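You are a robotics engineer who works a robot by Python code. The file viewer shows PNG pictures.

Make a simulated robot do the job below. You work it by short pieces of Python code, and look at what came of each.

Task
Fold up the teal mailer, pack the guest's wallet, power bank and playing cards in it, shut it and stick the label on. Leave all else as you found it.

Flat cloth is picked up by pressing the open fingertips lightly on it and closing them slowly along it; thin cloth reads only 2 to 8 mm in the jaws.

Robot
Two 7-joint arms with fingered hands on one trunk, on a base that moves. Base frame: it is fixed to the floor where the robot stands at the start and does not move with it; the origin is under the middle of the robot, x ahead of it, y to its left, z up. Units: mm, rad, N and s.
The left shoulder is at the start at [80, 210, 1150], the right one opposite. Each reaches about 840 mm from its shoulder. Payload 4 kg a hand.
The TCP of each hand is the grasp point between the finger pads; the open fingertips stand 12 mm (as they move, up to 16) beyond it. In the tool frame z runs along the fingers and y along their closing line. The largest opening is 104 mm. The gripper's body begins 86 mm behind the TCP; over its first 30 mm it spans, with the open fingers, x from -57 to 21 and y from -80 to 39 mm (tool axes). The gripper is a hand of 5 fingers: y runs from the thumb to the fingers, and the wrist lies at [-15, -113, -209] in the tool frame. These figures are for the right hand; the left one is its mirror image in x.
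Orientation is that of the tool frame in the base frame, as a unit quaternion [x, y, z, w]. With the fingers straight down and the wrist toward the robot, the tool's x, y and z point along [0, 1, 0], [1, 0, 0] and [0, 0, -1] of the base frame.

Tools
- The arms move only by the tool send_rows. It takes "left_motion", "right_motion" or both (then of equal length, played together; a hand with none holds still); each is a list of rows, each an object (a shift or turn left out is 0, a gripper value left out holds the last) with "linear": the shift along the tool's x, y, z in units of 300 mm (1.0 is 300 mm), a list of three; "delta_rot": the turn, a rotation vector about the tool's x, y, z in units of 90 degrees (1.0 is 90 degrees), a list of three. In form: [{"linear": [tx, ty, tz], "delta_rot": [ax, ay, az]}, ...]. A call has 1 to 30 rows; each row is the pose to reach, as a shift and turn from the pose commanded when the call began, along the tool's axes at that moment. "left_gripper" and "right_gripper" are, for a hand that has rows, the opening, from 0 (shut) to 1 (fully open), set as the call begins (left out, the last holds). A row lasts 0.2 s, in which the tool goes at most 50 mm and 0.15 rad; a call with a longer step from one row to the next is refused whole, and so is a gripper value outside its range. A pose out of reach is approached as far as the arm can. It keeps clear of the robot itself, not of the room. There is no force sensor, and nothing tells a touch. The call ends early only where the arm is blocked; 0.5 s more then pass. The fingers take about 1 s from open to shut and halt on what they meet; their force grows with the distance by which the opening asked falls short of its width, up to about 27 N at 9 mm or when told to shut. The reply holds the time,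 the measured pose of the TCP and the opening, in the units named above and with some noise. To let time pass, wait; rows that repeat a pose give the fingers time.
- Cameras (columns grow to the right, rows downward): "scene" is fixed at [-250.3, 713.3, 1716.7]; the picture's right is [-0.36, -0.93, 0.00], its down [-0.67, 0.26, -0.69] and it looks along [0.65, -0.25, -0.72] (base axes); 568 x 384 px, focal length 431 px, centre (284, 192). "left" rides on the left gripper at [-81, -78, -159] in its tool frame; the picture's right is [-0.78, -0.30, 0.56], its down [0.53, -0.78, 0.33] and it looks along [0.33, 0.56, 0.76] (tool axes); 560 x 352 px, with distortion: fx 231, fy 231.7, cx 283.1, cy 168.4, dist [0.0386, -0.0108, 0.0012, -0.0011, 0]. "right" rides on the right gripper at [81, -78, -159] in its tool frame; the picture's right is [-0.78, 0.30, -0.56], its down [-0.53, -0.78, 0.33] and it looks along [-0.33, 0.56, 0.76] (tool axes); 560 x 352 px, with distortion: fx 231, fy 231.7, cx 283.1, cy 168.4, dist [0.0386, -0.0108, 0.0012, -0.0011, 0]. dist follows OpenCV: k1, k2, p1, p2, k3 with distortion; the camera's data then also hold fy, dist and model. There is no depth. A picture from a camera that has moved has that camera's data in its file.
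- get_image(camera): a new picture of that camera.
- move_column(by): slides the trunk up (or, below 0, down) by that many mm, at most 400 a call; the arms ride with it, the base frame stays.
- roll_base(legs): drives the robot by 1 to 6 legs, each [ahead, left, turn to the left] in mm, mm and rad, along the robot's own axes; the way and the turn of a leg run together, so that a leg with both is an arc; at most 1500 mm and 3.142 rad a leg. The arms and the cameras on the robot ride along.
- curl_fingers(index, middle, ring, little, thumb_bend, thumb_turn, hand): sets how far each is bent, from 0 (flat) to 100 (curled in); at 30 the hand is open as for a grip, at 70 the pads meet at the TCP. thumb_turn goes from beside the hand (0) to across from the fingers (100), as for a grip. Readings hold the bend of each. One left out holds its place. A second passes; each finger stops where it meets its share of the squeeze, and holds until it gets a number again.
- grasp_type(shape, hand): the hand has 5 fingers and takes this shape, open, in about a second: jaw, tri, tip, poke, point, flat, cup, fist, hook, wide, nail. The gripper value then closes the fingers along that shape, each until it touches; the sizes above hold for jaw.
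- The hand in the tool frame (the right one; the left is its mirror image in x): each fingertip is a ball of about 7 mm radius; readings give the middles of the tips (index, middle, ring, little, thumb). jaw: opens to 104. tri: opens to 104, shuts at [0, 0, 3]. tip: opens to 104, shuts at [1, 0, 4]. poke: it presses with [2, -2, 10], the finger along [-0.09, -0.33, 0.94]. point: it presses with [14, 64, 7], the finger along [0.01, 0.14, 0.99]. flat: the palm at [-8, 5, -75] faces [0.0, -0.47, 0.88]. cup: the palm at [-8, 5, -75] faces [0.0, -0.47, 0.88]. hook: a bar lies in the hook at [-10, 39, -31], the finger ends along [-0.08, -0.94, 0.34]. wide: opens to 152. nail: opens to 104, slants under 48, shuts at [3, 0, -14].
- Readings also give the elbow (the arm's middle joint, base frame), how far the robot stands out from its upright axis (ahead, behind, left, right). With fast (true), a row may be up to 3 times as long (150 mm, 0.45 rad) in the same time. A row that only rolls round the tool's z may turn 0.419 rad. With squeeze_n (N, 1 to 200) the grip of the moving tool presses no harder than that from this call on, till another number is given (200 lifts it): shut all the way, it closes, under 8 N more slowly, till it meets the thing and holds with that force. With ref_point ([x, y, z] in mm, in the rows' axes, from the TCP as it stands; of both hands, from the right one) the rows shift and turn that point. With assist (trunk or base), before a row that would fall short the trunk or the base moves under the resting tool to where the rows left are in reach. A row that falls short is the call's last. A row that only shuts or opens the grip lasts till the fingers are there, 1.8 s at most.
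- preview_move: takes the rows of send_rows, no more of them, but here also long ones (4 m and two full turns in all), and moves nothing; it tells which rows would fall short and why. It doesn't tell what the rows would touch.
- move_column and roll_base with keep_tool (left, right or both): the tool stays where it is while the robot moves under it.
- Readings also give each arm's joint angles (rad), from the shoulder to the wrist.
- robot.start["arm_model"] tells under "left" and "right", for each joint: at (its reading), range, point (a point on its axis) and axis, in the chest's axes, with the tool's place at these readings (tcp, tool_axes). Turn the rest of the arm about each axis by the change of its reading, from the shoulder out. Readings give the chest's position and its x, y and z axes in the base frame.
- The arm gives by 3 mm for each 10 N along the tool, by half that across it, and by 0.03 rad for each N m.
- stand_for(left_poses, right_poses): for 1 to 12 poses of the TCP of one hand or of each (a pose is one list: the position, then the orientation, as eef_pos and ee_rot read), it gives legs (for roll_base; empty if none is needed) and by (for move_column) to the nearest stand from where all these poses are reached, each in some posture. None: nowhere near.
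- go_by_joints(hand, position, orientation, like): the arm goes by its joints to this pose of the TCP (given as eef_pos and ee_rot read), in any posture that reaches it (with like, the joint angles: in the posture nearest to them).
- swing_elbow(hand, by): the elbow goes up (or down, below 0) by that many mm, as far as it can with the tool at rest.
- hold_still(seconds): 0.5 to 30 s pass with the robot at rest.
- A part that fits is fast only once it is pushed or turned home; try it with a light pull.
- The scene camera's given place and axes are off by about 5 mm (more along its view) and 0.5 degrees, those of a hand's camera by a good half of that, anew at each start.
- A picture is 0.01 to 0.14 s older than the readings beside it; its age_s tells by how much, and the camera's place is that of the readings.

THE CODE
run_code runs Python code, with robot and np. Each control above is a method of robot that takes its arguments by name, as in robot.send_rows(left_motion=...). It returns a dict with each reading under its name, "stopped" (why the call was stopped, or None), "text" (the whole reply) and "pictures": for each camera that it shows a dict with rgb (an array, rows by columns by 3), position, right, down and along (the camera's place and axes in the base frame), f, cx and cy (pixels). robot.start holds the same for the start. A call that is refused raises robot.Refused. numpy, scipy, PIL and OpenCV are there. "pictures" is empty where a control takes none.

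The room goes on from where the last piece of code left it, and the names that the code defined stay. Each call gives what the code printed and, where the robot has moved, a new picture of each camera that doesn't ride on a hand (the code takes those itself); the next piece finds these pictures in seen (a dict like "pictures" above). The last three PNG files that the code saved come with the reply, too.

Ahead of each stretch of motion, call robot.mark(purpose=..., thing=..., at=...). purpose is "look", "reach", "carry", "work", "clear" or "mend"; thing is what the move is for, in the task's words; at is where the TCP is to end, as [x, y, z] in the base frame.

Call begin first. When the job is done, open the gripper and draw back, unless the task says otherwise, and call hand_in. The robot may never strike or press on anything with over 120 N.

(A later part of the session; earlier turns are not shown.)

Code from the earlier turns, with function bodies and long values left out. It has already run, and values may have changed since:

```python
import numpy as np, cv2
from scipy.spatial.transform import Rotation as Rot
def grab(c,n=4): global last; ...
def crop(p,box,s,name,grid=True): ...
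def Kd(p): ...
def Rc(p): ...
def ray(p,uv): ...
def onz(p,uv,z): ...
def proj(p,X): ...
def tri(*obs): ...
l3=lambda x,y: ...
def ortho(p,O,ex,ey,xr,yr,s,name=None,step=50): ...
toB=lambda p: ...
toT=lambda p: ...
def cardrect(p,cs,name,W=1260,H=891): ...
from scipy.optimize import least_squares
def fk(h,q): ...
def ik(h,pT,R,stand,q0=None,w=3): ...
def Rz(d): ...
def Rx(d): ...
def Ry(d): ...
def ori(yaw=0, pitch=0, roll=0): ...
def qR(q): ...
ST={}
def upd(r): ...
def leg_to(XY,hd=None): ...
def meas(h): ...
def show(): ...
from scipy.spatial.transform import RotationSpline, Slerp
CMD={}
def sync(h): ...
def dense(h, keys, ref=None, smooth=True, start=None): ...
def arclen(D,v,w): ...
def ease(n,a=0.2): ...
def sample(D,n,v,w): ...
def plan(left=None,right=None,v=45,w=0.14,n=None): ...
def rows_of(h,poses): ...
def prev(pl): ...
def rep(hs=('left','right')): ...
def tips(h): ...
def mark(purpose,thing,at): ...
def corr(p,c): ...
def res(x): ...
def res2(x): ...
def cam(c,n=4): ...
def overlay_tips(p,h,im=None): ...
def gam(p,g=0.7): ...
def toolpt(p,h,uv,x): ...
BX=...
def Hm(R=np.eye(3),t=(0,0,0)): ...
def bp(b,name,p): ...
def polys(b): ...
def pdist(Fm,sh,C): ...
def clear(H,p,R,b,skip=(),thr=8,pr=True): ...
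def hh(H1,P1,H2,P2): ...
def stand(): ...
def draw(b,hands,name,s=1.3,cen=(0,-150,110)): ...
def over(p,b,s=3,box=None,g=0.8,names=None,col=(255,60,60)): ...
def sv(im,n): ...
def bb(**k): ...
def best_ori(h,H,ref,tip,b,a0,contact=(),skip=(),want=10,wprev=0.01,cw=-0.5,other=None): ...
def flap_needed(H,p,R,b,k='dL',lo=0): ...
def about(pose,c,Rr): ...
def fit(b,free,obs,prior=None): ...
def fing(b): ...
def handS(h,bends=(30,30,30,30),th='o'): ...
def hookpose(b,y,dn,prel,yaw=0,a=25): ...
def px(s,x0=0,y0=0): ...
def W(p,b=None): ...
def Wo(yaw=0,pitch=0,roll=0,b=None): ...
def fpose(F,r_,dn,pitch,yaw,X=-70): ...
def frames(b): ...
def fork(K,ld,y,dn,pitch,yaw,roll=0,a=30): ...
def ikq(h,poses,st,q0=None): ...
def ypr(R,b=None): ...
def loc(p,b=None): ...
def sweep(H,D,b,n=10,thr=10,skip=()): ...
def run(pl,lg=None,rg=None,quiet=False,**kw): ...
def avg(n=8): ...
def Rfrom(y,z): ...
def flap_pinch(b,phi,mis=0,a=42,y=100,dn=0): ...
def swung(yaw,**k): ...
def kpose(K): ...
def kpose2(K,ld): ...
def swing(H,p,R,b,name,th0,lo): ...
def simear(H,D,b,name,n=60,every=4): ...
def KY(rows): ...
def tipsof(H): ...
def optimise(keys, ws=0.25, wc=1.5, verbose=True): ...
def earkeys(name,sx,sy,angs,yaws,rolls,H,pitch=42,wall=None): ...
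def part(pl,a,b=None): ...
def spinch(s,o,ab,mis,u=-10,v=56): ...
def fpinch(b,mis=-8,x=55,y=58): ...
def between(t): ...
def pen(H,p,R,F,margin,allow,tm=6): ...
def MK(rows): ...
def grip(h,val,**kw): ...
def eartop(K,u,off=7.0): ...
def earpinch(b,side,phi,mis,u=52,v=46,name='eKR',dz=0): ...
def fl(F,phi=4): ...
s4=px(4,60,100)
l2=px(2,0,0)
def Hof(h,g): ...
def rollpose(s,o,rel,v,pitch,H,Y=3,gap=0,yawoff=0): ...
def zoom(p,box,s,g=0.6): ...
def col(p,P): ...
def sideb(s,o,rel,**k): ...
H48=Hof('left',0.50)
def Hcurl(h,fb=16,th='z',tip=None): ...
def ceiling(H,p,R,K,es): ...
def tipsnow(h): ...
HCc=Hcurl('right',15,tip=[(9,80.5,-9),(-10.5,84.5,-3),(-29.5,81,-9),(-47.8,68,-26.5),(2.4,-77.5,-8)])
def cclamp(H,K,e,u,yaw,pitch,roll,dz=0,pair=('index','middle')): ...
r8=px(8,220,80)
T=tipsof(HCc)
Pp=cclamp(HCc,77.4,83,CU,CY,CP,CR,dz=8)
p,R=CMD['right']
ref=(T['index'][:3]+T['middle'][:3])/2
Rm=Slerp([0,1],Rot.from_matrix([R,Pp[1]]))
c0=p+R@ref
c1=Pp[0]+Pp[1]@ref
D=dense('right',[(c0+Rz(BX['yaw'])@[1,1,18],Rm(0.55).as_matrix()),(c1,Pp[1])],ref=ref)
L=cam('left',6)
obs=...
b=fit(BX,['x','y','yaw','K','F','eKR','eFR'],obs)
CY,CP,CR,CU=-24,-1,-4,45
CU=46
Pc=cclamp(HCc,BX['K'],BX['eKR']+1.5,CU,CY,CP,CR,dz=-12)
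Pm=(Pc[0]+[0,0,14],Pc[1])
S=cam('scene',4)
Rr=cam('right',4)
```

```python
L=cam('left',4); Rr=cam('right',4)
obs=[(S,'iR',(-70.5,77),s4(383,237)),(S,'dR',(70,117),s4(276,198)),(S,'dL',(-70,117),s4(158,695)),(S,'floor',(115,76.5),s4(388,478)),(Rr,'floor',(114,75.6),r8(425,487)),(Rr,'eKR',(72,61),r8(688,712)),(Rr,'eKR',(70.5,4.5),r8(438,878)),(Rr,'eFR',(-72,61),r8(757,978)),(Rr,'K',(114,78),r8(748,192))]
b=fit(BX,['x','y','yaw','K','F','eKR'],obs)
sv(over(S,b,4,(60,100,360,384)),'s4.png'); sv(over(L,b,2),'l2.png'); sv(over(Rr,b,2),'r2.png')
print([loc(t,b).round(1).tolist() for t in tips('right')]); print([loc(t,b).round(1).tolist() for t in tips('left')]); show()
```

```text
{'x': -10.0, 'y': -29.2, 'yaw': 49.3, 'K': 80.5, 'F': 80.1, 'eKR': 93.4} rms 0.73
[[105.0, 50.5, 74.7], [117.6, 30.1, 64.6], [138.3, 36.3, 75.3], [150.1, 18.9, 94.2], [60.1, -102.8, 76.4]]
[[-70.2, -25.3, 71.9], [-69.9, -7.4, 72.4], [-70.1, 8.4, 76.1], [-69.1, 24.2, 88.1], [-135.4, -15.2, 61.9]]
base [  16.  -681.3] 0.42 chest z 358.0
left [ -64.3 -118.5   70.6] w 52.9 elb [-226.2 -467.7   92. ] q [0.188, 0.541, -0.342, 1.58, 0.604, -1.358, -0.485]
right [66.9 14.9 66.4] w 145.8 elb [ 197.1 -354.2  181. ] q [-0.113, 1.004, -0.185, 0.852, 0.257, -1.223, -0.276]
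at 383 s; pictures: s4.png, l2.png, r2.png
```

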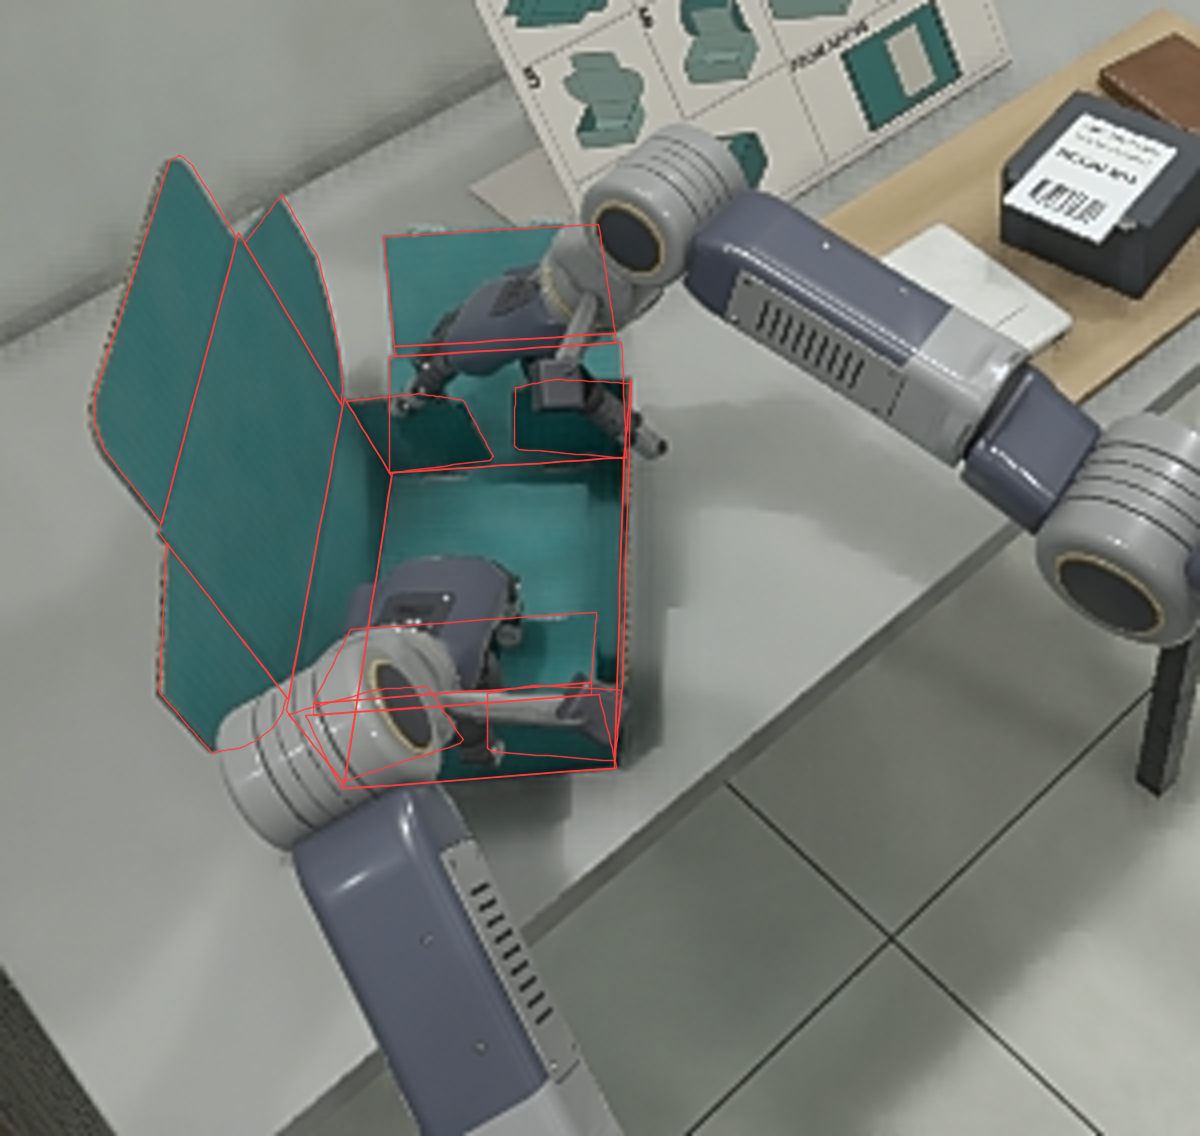

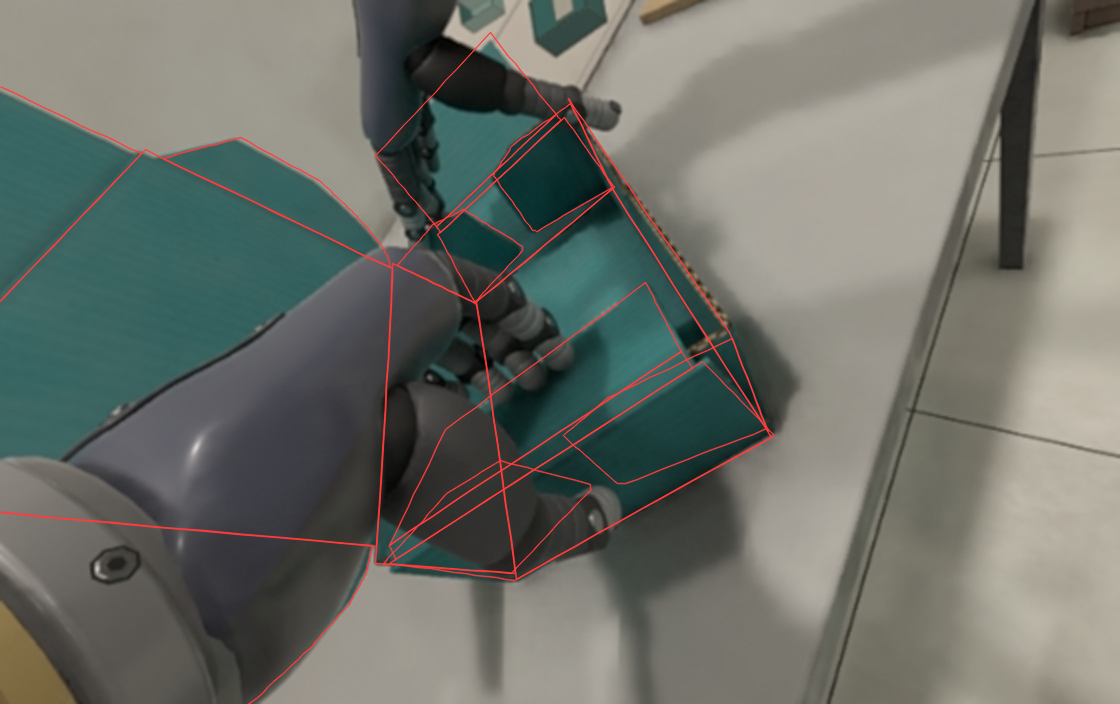

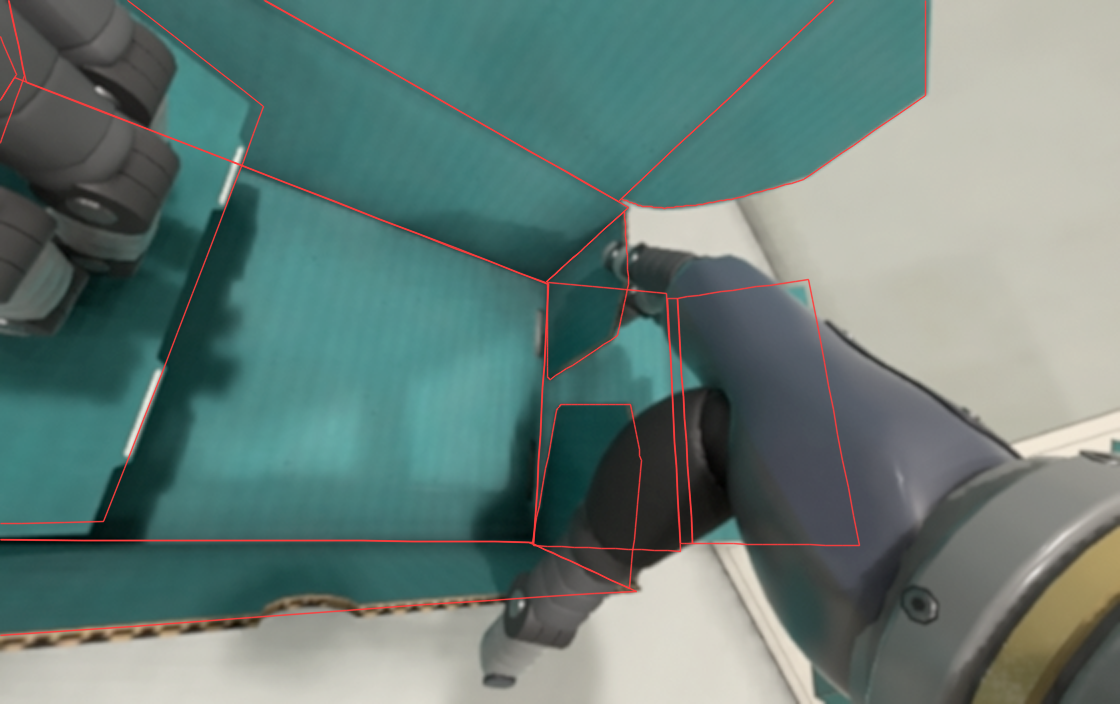

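```python
BX.update(b)
def rot_about(P,pt,axis,deg):
    Rr_=Rot.from_rotvec(np.radians(deg)*np.array(axis,float)).as_matrix(); return (pt+Rr_@(P[0]-pt),Rr_@P[1])
ax=Rz(BX['yaw'])@[1,0,0]; pt=W((0,76.5,1.5))
ks=[rot_about(CMD['right'],pt,ax,a) for a in (3,6,9.5)]
ks=[(p+[0,0,1.5*(i+1)/3],R) for i,(p,R) in enumerate(ks)]
print(hh(HCc,ks[-1],H48,CMD['left']))
mark('mend','teal mailer: back wall',ks[-1][0])
run(plan(right=dense('right',ks),v=10,w=0.05))
print([loc(t).round(1).tolist() for t in tips('right')],ST['right_bend'])
b=bb(K=90,F=82)
S=cam('scene',4);Rr=cam('right',4);L=cam('left',4)
sv(over(S,b,4,(60,100,360,384)),'s4.png'); sv(over(L,b,2),'l2.png'); sv(over(Rr,b,2),'r2.png')
```

```text
(81, np.str_('camera'), np.str_('palm'))
right at [73.8  7.  51.3] err [-0.7 -0.8 -0.8] rot err deg [ 0.  -0.3  0.2] w 151.8 elb [ 210.2 -387.8  145.7] q [-0.07, 0.83, -0.14, 1.03, 0.33, -1.1, -0.33]
[[100.0, 42.0, 76.6], [115.3, 14.6, 52.5], [137.0, 23.2, 71.7], [148.6, 2.8, 87.4], [56.3, -116.4, 49.6]] [8.0, 28.0, 15.0, 14.0, 0.0, 97.0]
at 384 s; pictures: scene, s4.png, l2.png, r2.png
```

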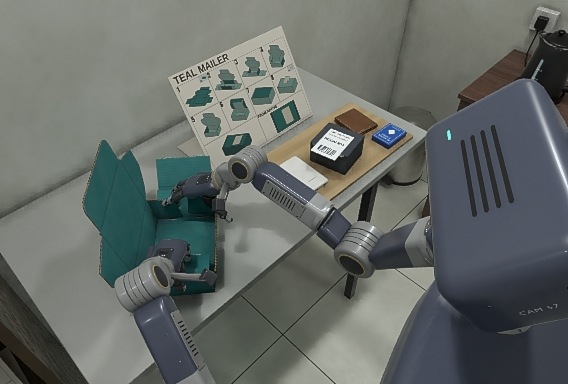

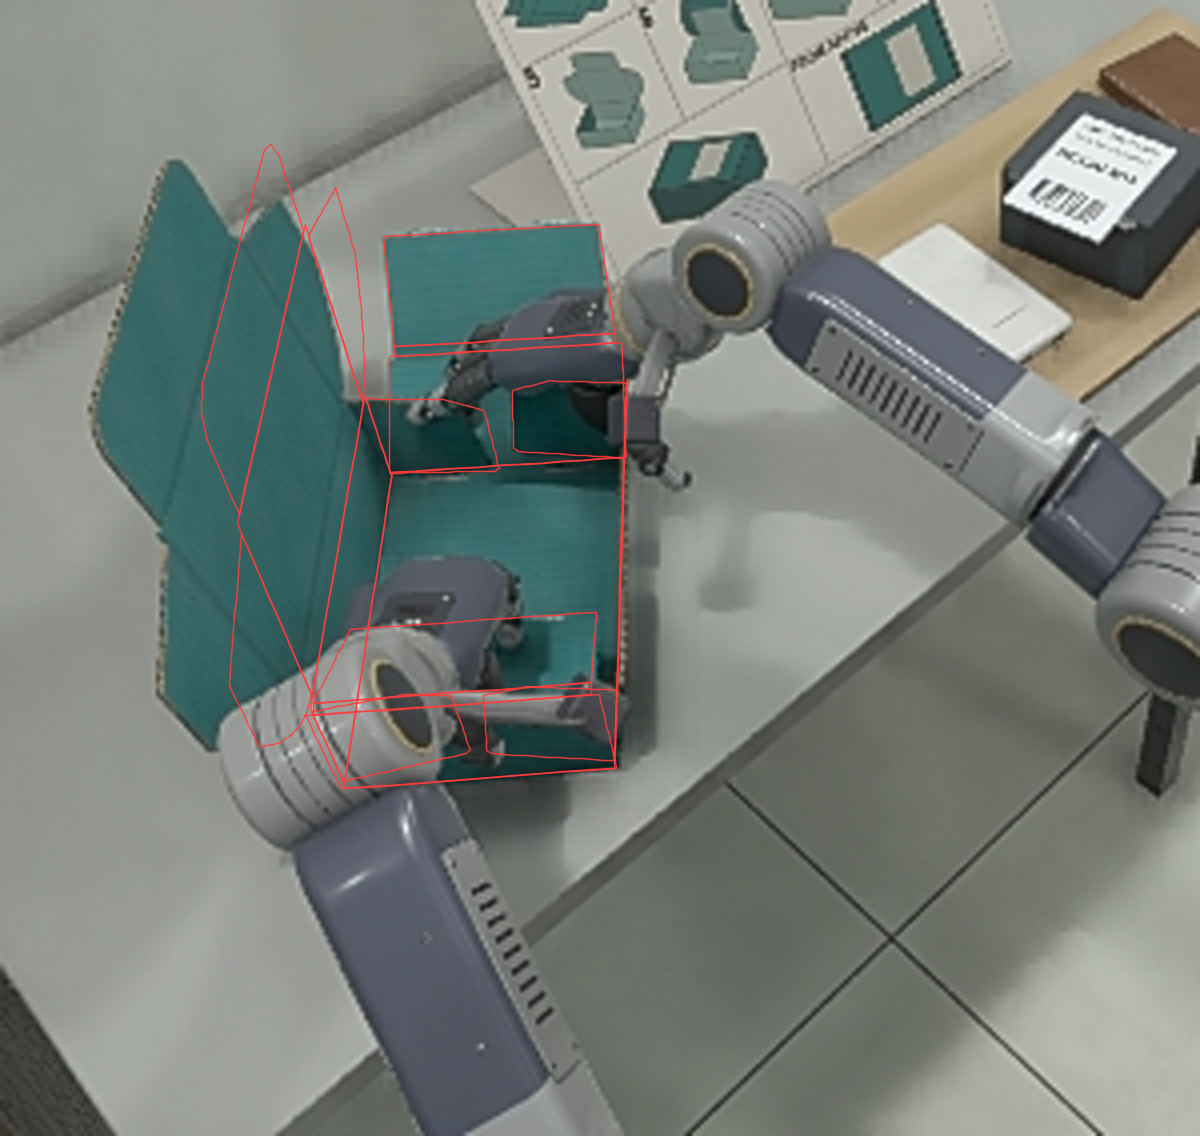

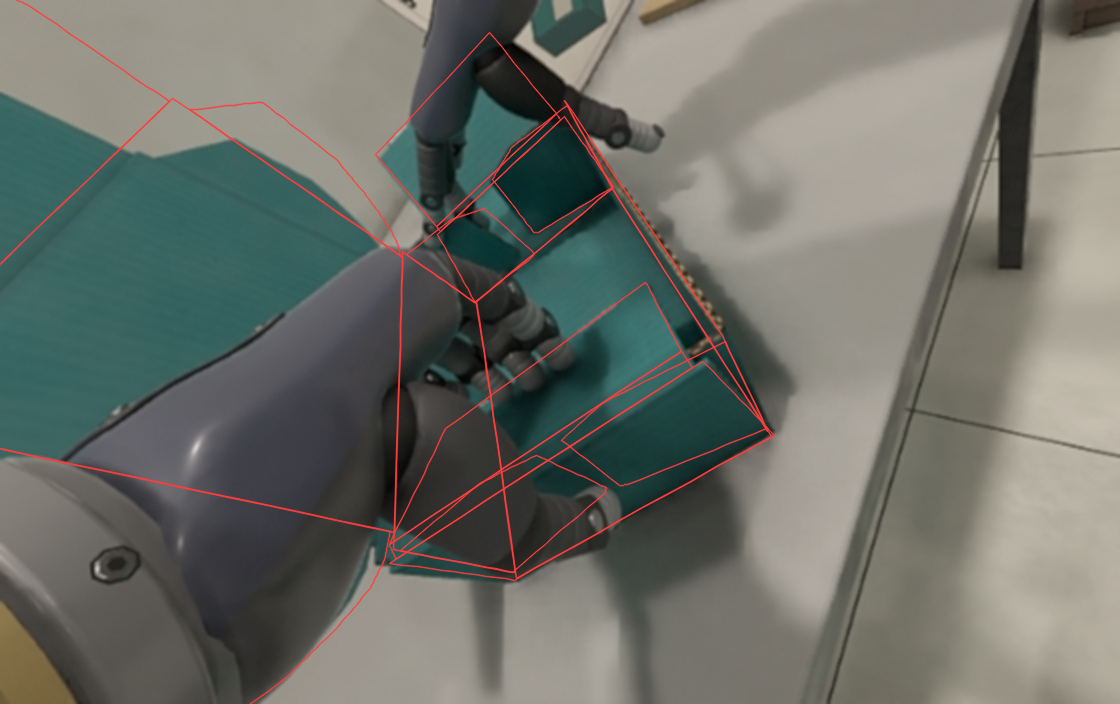

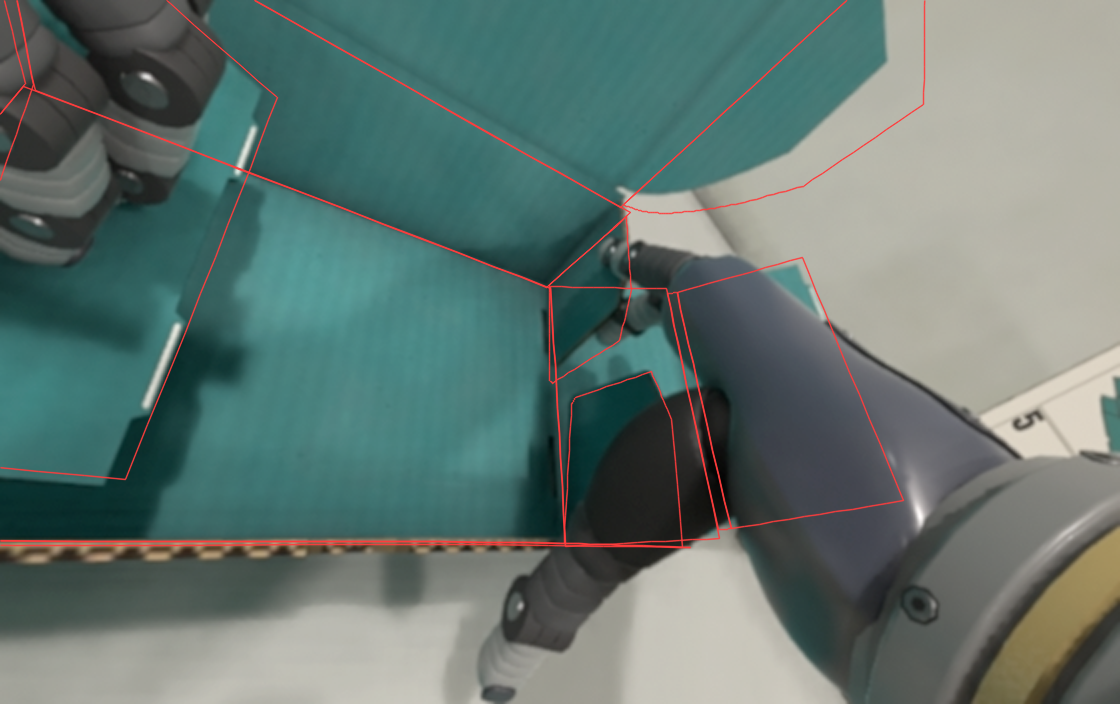

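```python
BX.update(K=80.3,F=82,eKR=93)
print(ST['right_fingertips'])
HCf=handS('right',(17,0,0,10),'z')
Tf=tipsof(HCf)
def cap(H,K,e,u,yaw,pitch,roll,dz=0,back=13,fn='middle'):
    A,N=H; ix=np.where(N==fn+'3')[0]; d=A[ix[0],:3]-A[ix[-1],:3]; ref=A[ix[-1],:3]+d/np.linalg.norm(d)*back
    v=np.interp(u,[0,48,72],[75.5,73,62])-1; c=bp(bb(K=K,eKR=e),'eKR',(u,v,0)); R=Wo(yaw,pitch,roll)
    return c+[0,0,9+dz]-R@ref,R
P=cap(HCf,80.3,93,46,-37,10,3); print(loc(P[0]),[loc(P[0]+P[1]@Tf[k][:3]).round(0).tolist() for k in('index','middle','ring','thumb')],clear(HCf,*P,BX,thr=12),hh(HCf,P,H48,CMD['left']))
print(ceiling(HCf,*P,80.3,range(72,116,3)))
Pp=(P[0]+Rz(BX['yaw'])@[0,-4,34],P[1])
p,R=CMD['right']
D=dense('right',[(p+[0,0,22],R),Pp]); print(loc(p),loc(Pp[0]),hh(HCf,Pp,H48,CMD['left']))
mark('mend','teal mailer: right back ear',Pp[0])
run(plan(right=D,v=22,w=0.12))
r=upd(robot.curl_fingers(index=17,middle=0,ring=0,little=10,thumb_bend=0,thumb_turn=100,hand='right'))
print([loc(t).round(1).tolist() for t in tips('right')],ST['right_bend'],ST['right_fingertips'])
S=cam('scene',4);Rr=cam('right',4);L=cam('left',4)
sv(over(S,BX,4,(60,100,360,384)),'s4.png'); sv(over(L,BX,2),'l2.png'); sv(over(Rr,BX,2),'r2.png')
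```

```text
[[11.6, 85.8, -14.0], [-11.9, 62.3, 7.5], [-29.5, 80.4, -9.1], [-47.8, 67.6, -26.4], [-2.6, -80.1, -9.2]]
[ 48.2 -20.4  46.6] [[91.0, 44.0, 67.0], [119.0, 53.0, 83.0], [132.0, 42.0, 86.0], [1.0, -82.0, 39.0]] F:-8(thumb3) eKR:-3(middle3) (32, np.str_('camera'), np.str_('palm'))
72:-3.1r 75:-3.6m 78:-4.9m 81:-5.5m 84:-5.7m 87:-5.4m 90:-4.5m 93:-2.9m 96:-1.5m 99:0.4m 102:2.8m 105:6.2m 108:11.5m 111:-18.7i 114:-20.7i
[ 83.1 -40.   52.1] [ 48.2 -24.4  80.6] (60, np.str_('camera'), np.str_('palm'))
right at [38.9 -7.2 81.6] err [-1.   1.3  1. ] rot err deg [-0.  -0.  -0.1] w 148.9 elb [ 185.1 -402.7  132.2] q [-0.19, 0.79, -0.14, 1.19, 0.04, -1.15, 0.15]
[[87.8, 41.3, 101.5], [118.9, 48.7, 116.3], [133.2, 29.6, 120.7], [127.1, -2.6, 118.9], [1.1, -84.6, 75.3]] [17.0, 1.0, 0.0, 9.0, 5.0, 100.0] [[8.2, 77.0, -6.3], [-11.3, 104.1, -17.7], [-34.0, 98.6, -24.3], [-48.7, 69.6, -28.3], [-0.4, -77.8, -7.0]]
at 387 s; pictures: scene, s4.png, l2.png, r2.png
```

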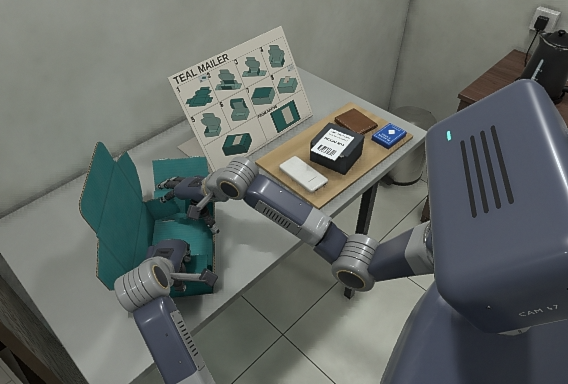

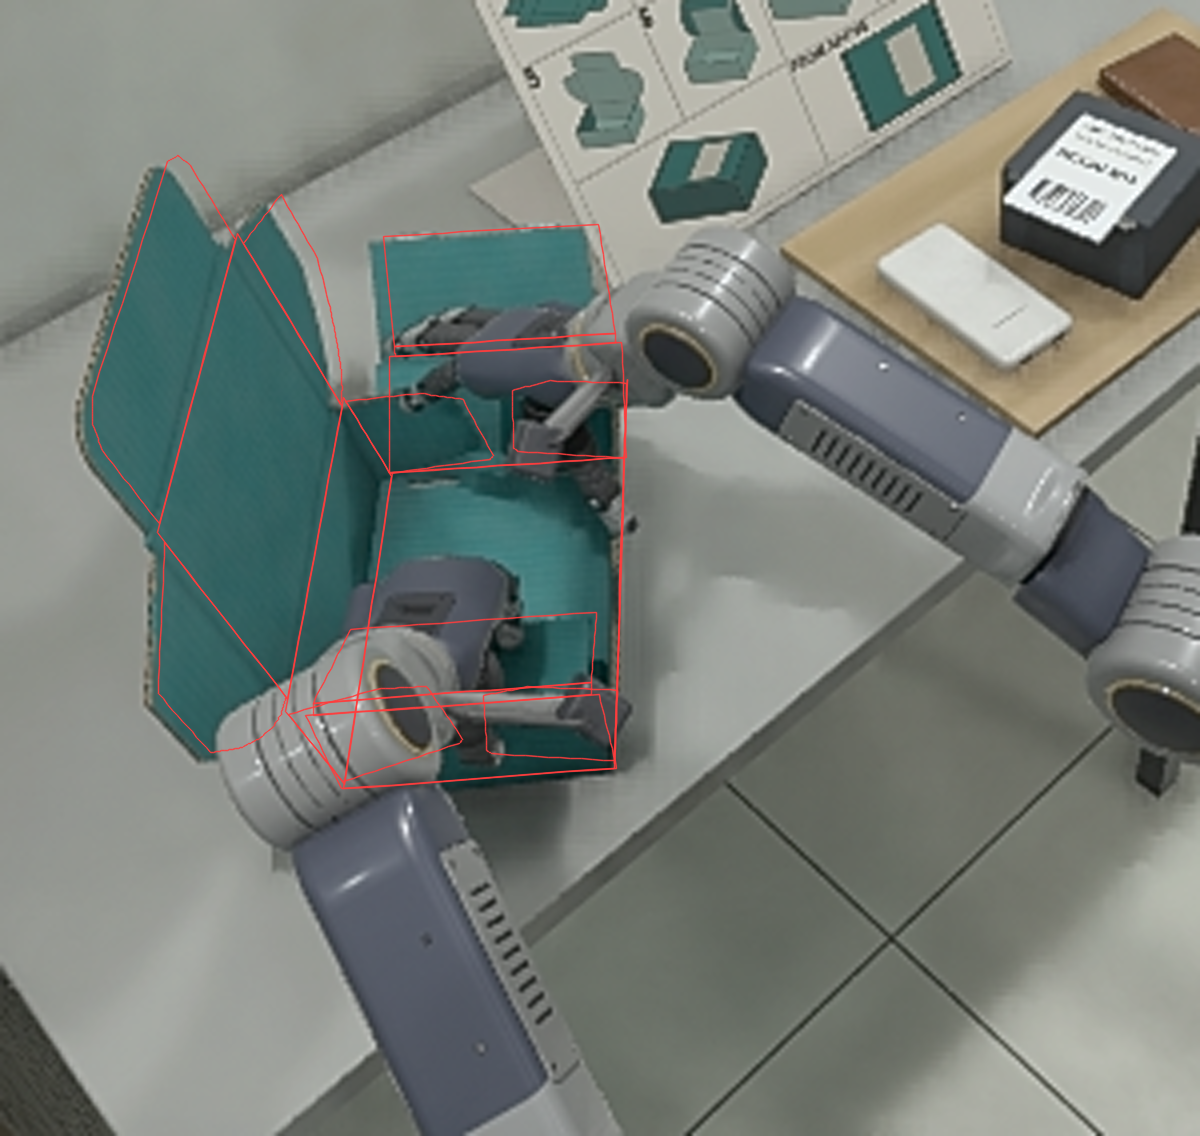

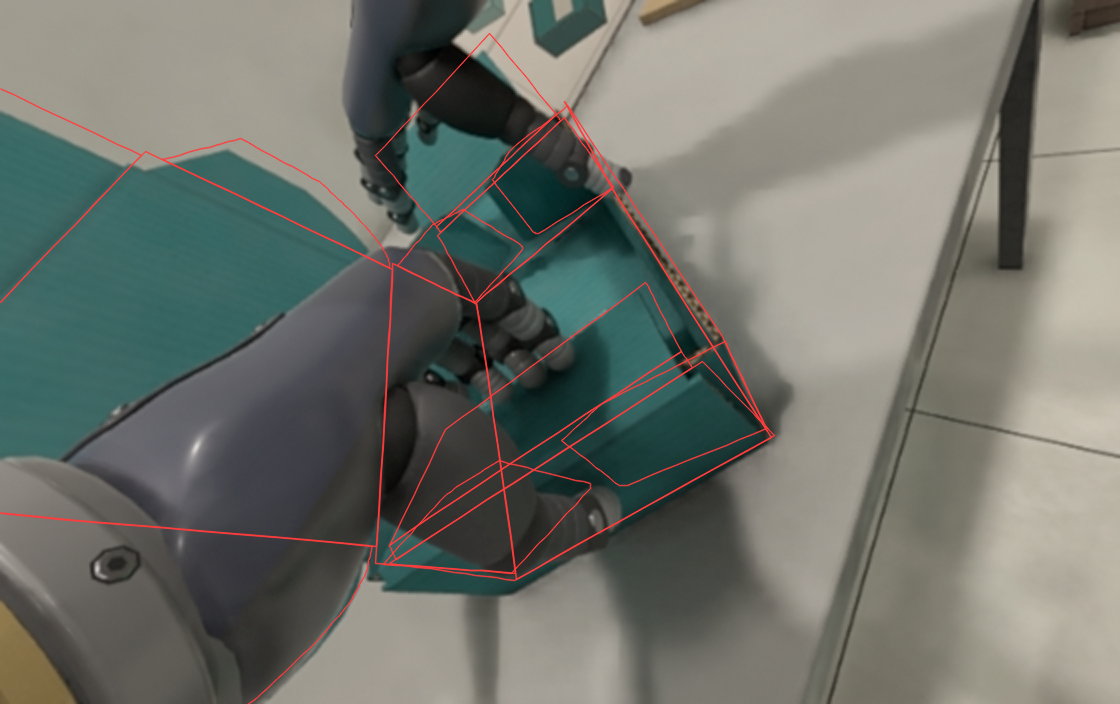

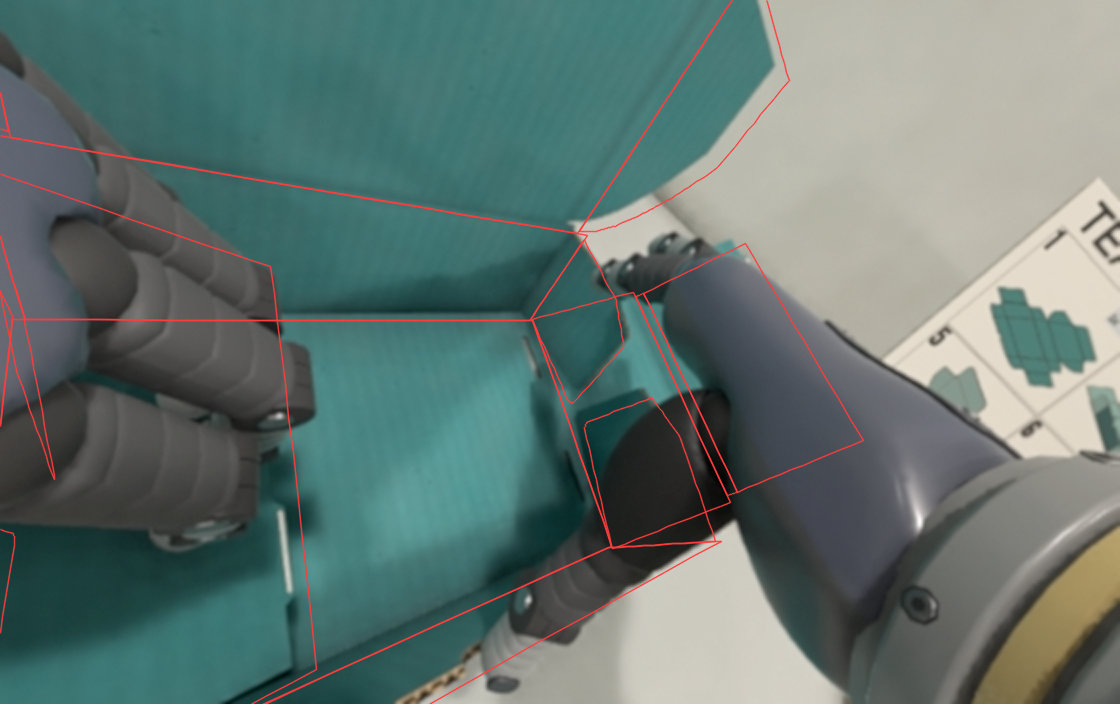

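```python
obs=[(S,'iR',(-70.5,77),s4(370,242)),(S,'iR',(70.5,77),s4(585,226)),(S,'dR',(70,117),s4(266,204)),(S,'dL',(-70,117),s4(146,704)),(L,'oL',(76,0),l2(516,594)),(L,'oL',(-76,0),l2(768,436)),(L,'oL',(-76,79.5),l2(700,375)),(L,'oL',(76,79.5),l2(385,590)),(L,'F',(115,79),l2(720,337)),(Rr,'floor',(114,75.6),l2(524,313)),(Rr,'iL',(-70.5,77),l2(293,674)),(Rr,'eKR',(72,61),l2(622,340)),(Rr,'eKR',(70.5,4.5),l2(570,400)),(Rr,'eFR',(-72,61),l2(644,389))]
def fit2(b,free,obs,prior=None):
    # as fit, with the two top creases of a side coupled (relL, relR)
    def mk(x):
        d=dict(b)
        for k,v in zip(free,x):
            if k.startswith('rel'): d['s'+k[3]]=d['i'+k[3]]=float(v)/2
            else: d[k]=float(v)
        return d
    x0=[b['s'+k[3]]+b['i'+k[3]] if k.startswith('rel') else float(b[k]) for k in free]
    def f(x):
        F=frames(mk(x)); r=[]
        for p,k,xy,uv in obs: r+=list(proj(p,toB((F[k]@np.r_[xy,0,1])[:3]))[0]-uv)
        return np.array(r+[(a-c)/(prior or {}).get(k,50) for a,c,k in zip(x,x0,free)])
    s=least_squares(f,x0,loss='soft_l1'); print({k:round(float(v),1) for k,v in zip(free,s.x)},'rms',np.sqrt(np.mean(s.fun**2)).round(2)); return mk(s.x)
b=fit2(BX,['x','y','yaw','K','F','eKR','oL','relL'],obs); BX.update(b)
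sv(over(S,b,4,(60,100,360,384)),'s4.png'); sv(over(L,b,2),'l2.png'); sv(over(Rr,b,2),'r2.png')
print([loc(t,b).round(1).tolist() for t in tips('right')]); print([loc(t,b).round(1).tolist() for t in tips('left')]); print(loc(CMD['left'][0]),ypr(CMD['left'][1],BX),loc(CMD['right'][0]),ypr(CMD['right'][1],BX))
```

```text
{'x': -13.7, 'y': -28.7, 'yaw': 50.5, 'K': 79.8, 'F': 81.9, 'eKR': 89.7, 'oL': 85.3, 'relL': 119.8} rms 1.42
[[90.5, 36.4, 101.5], [121.8, 43.2, 116.3], [135.7, 23.8, 120.7], [129.0, -8.2, 118.9], [1.4, -87.7, 75.3]]
[[-68.3, -28.2, 71.0], [-66.4, -9.8, 71.7], [-67.5, 5.5, 75.1], [-66.2, 21.3, 87.1], [-133.9, -18.6, 61.0]]
[-103.6  -18.    68.9] [-93.6  10.    0. ] [ 49.7 -28.5  80.6] [-38.1  10.    3. ]
at 387 s; pictures: s4.png, l2.png, r2.png
```

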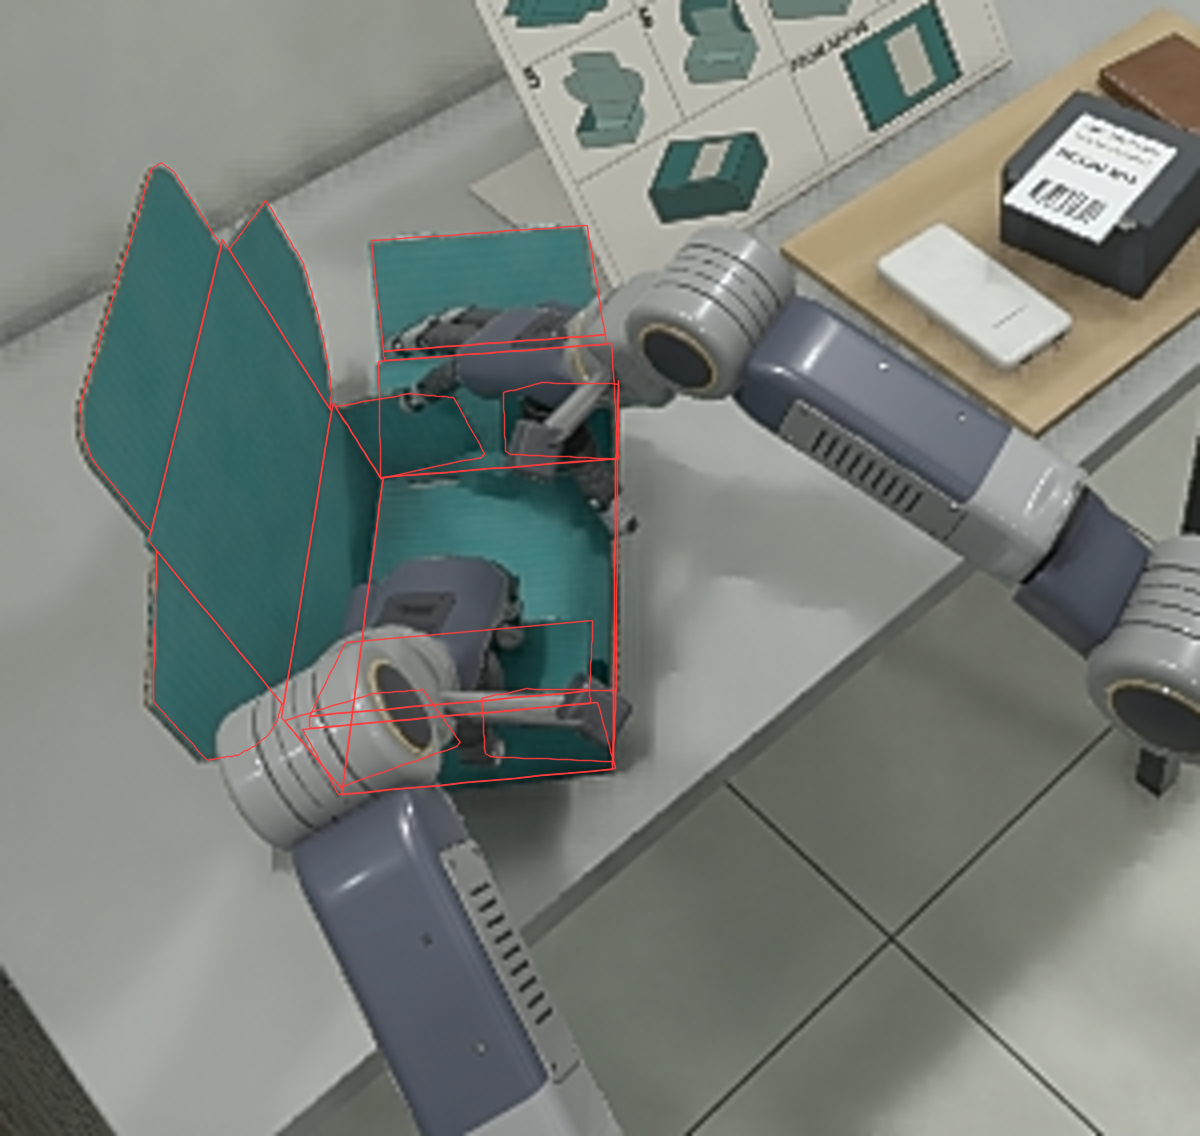

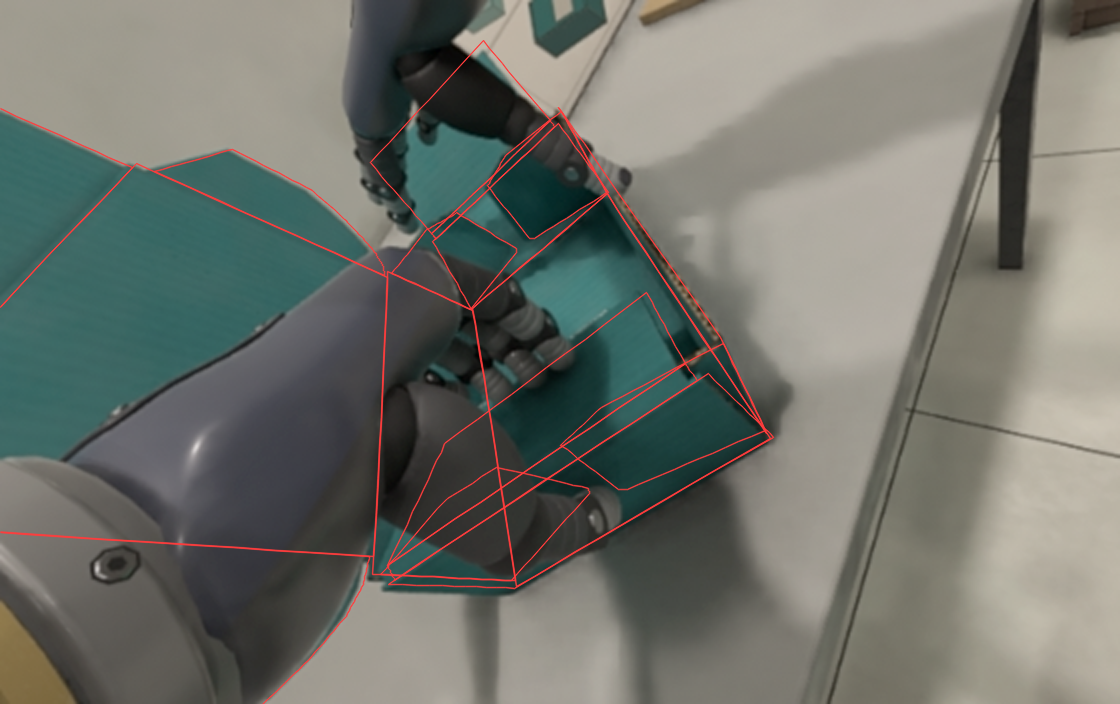

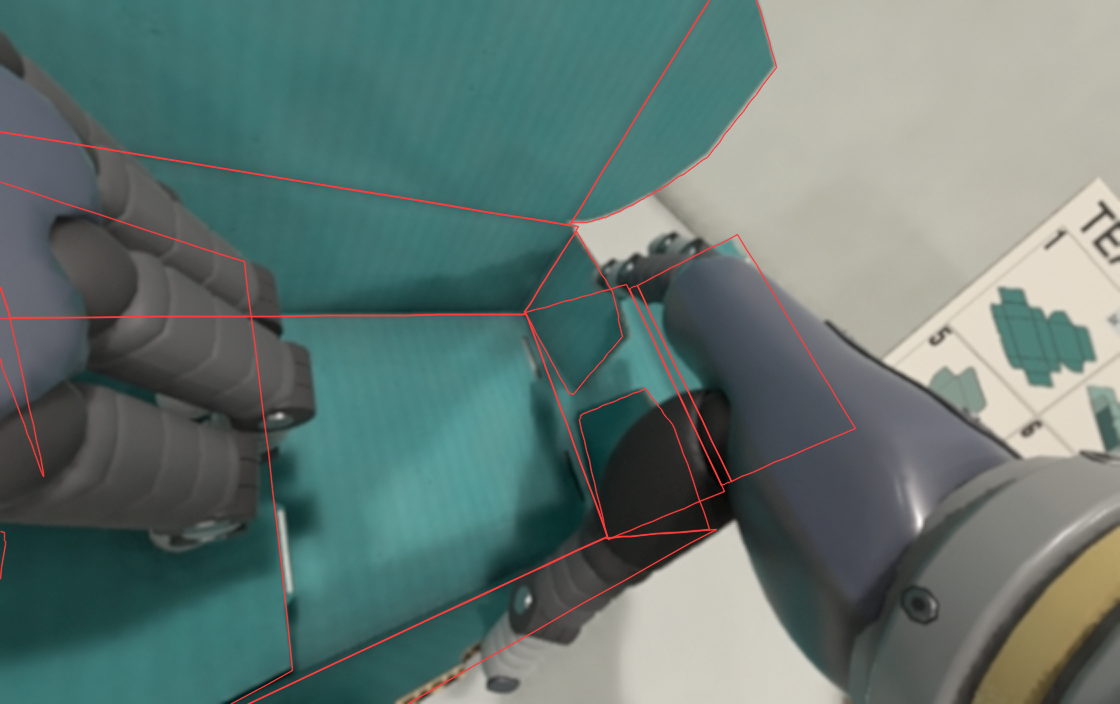

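```python
def Hmeas(h,bends,tip,th='z',dr=0.5):
    A,N=handS(h,bends,th); T=tipsof((A,N))
    for nm,t in zip(('index','middle','ring','little','thumb'),tip):
        d=np.array(t)-T[nm][:3]
        for sf,(a0,a1) in (('1',(0,0.45)),('2',(0.45,0.75)),('3',(0.75,1))):
            ix=np.where(N==nm+sf)[0]
            if len(ix): A[ix,:3]+=np.linspace(a0,a1,len(ix))[:,None]*d
        if nm!='thumb': A[N==nm+'3',3]=7.5-dr; A[N==nm+'2',3]=8.3-dr
    return A,N
tp=[(8.2,77,-6.3),(-11,95,-10.5),(-29.3,79,-8.3),(-48.7,69.6,-28.3),(0,-77.8,-7)]
for dr in (0.5,1.2):
    H=Hmeas('right',(17,8,16,10),tp,dr=dr); T=tipsof(H)
    for yaw,pitch,roll in ((-19,3,0),(-23,3,0),(-19,3,6)):
        P=cclamp(H,79.8,90,38,yaw,pitch,roll,pair=('middle','ring'))
        if dr==0.5: print(yaw,pitch,roll,loc(P[0]).round(0),[loc(P[0]+P[1]@T[k][:3]).round(0).tolist() for k in('index','middle','ring','thumb')],clear(H,*P,BX,thr=14),hh(H,P,H48,CMD['left']))
        print('   ',ceiling(H,*P,79.8,range(70,112,3)))
```

```text
-19 3 0 [ 68. -23.  70.] [[85.0, 52.0, 80.0], [109.0, 62.0, 86.0], [121.0, 41.0, 83.0], [42.0, -97.0, 73.0]] F:-3(thumb3) eKR:-2(ring3) (80, np.str_('camera'), np.str_('palm'))
    70:18.1l 73:9.2r 76:-4.4r 79:-6.3r 82:-7.1r 85:-7.0r 88:-5.9r 91:-3.2r 94:-0.6m 97:-1.3m 100:-1.6m 103:-1.7m 106:-1.4m 109:-0.8m
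-23 3 0 [ 63. -20.  70.] [[85.0, 54.0, 80.0], [110.0, 63.0, 86.0], [120.0, 41.0, 83.0], [32.0, -92.0, 73.0]] F:-8(thumb3) eKR:-3(ring3) (71, np.str_('camera'), np.str_('palm'))
    70:19.3l 73:17.9l 76:-3.3r 79:-5.8r 82:-6.9r 85:-7.0r 88:-6.3r 91:-4.2r 94:-0.9m 97:-1.4m 100:-1.6m 103:-1.6m 106:-1.2m 109:-0.5m
-19 3 6 [ 67. -23.  72.] [[85.0, 52.0, 83.0], [109.0, 62.0, 87.0], [121.0, 42.0, 82.0], [41.0, -97.0, 75.0]] F:-2(thumb3) eKR:-2(ring3) (97, np.str_('camera'), np.str_('palm'))
    70:15.1l 73:11.5r 76:-5.1r 79:-7.2r 82:-8.0r 85:-8.0r 88:-7.0r 91:-4.5r 94:0.2m 97:-0.4m 100:-0.7m 103:-0.7m 106:-0.4m 109:0.2m
    70:18.9l 73:18.5l 76:-3.3r 79:-5.5r 82:-6.4r 85:-6.2r 88:-5.0r 91:-1.5r 94:0.2m 97:-0.5m 100:-0.9m 103:-1.0m 106:-0.7m 109:-0.0m
    70:20.2l 73:18.6l 76:-1.7r 79:-5.0r 82:-6.2r 85:-6.3r 88:-5.5r 91:-3.0r 94:-0.1m 97:-0.7m 100:-0.9m 103:-0.8m 106:-0.4m 109:0.4m
    70:15.8l 73:16.2l 76:-4.0r 79:-6.4r 82:-7.3r 85:-7.2r 88:-6.1r 91:-3.0r 94:1.0m 97:0.3m 100:-0.0m 103:-0.0m 106:0.3m 109:1.0m
at 387 s; pictures: none, as the robot has not moved
```

```python
H=Hmeas('right',(17,8,16,10),tp); T=tipsof(H)
CY,CP,CR,CU=-18,3,-6,39
Pl=cclamp(H,79.8,90,CU,CY,CP,CR,pair=('middle','ring')); print(ceiling(H,*Pl,79.8,range(70,112,3)),clear(H,*Pl,BX,thr=14),hh(H,Pl,H48,CMD['left']))
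Pp=(Pl[0]+Rz(BX['yaw'])@[0,-2,22],Pl[1])
p,R=CMD['right']; Hn=Hmeas('right',(17,0,0,10),ST['right_fingertips'])
D=dense('right',[(p+Rz(BX['yaw'])@[0,-11,6],R),Pp]); sweep(Hn,D,BX,n=8,thr=14)
mark('mend','teal mailer: right back ear',Pp[0])
run(plan(right=D,v=22,w=0.12))
r=upd(robot.curl_fingers(middle=8,ring=16,thumb_bend=0,hand='right'))
print([loc(t).round(1).tolist() for t in tips('right')],ST['right_bend'],ST['right_fingertips'])
S=cam('scene',4);Rr=cam('right',4)
sv(over(S,BX,4,(60,100,360,384)),'s4.png'); sv(over(Rr,BX,8,(220,80,350,210),names=('eKR','eFR','K')),'r8o.png')
```

```text
70:21.5l 73:10.1r 76:-3.1r 79:-5.1r 82:-5.8r 85:-5.6r 88:-4.4r 91:-1.3r 94:-1.4m 97:-2.2m 100:-2.6m 103:-2.6m 106:-2.4m 109:-1.7m F:-2(thumb3) eKR:-2(ring3) (66, np.str_('camera'), np.str_('palm'))
   0 [ 50. -28.  81.] F:-8(thumb3)
   57 [ 50. -40.  87.] F:6(thumb3)
   114 [ 51. -41.  88.] F:9(thumb3)
   171 [ 52. -41.  89.] F:12(thumb3)
   228 [ 55. -40.  90.] 
   285 [ 58. -38.  90.] 
   342 [ 63. -34.  90.] F:13(thumb3)
   399 [ 71. -27.  90.] F:11(thumb3)
right at [51.1  9.8 90.3] err [-1.4  1.5  0. ] rot err deg [-0.1 -0.2  0.1] w 140.2 elb [ 197.2 -364.4  175.1] q [-0.13, 0.96, -0.19, 0.98, 0.26, -1.23, -0.31]
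[[85.9, 49.0, 98.8], [107.4, 62.6, 106.2], [122.7, 40.3, 105.6], [134.5, 25.5, 127.3], [46.3, -99.9, 94.1]] [17.0, 8.0, 16.0, 9.0, 2.0, 100.0] [[7.5, 75.7, -5.4], [-9.4, 95.6, -10.0], [-30.7, 79.0, -7.9], [-48.7, 69.6, -28.3], [-0.3, -78.2, -7.7]]
at 390 s; pictures: scene, s4.png, r8o.png
```

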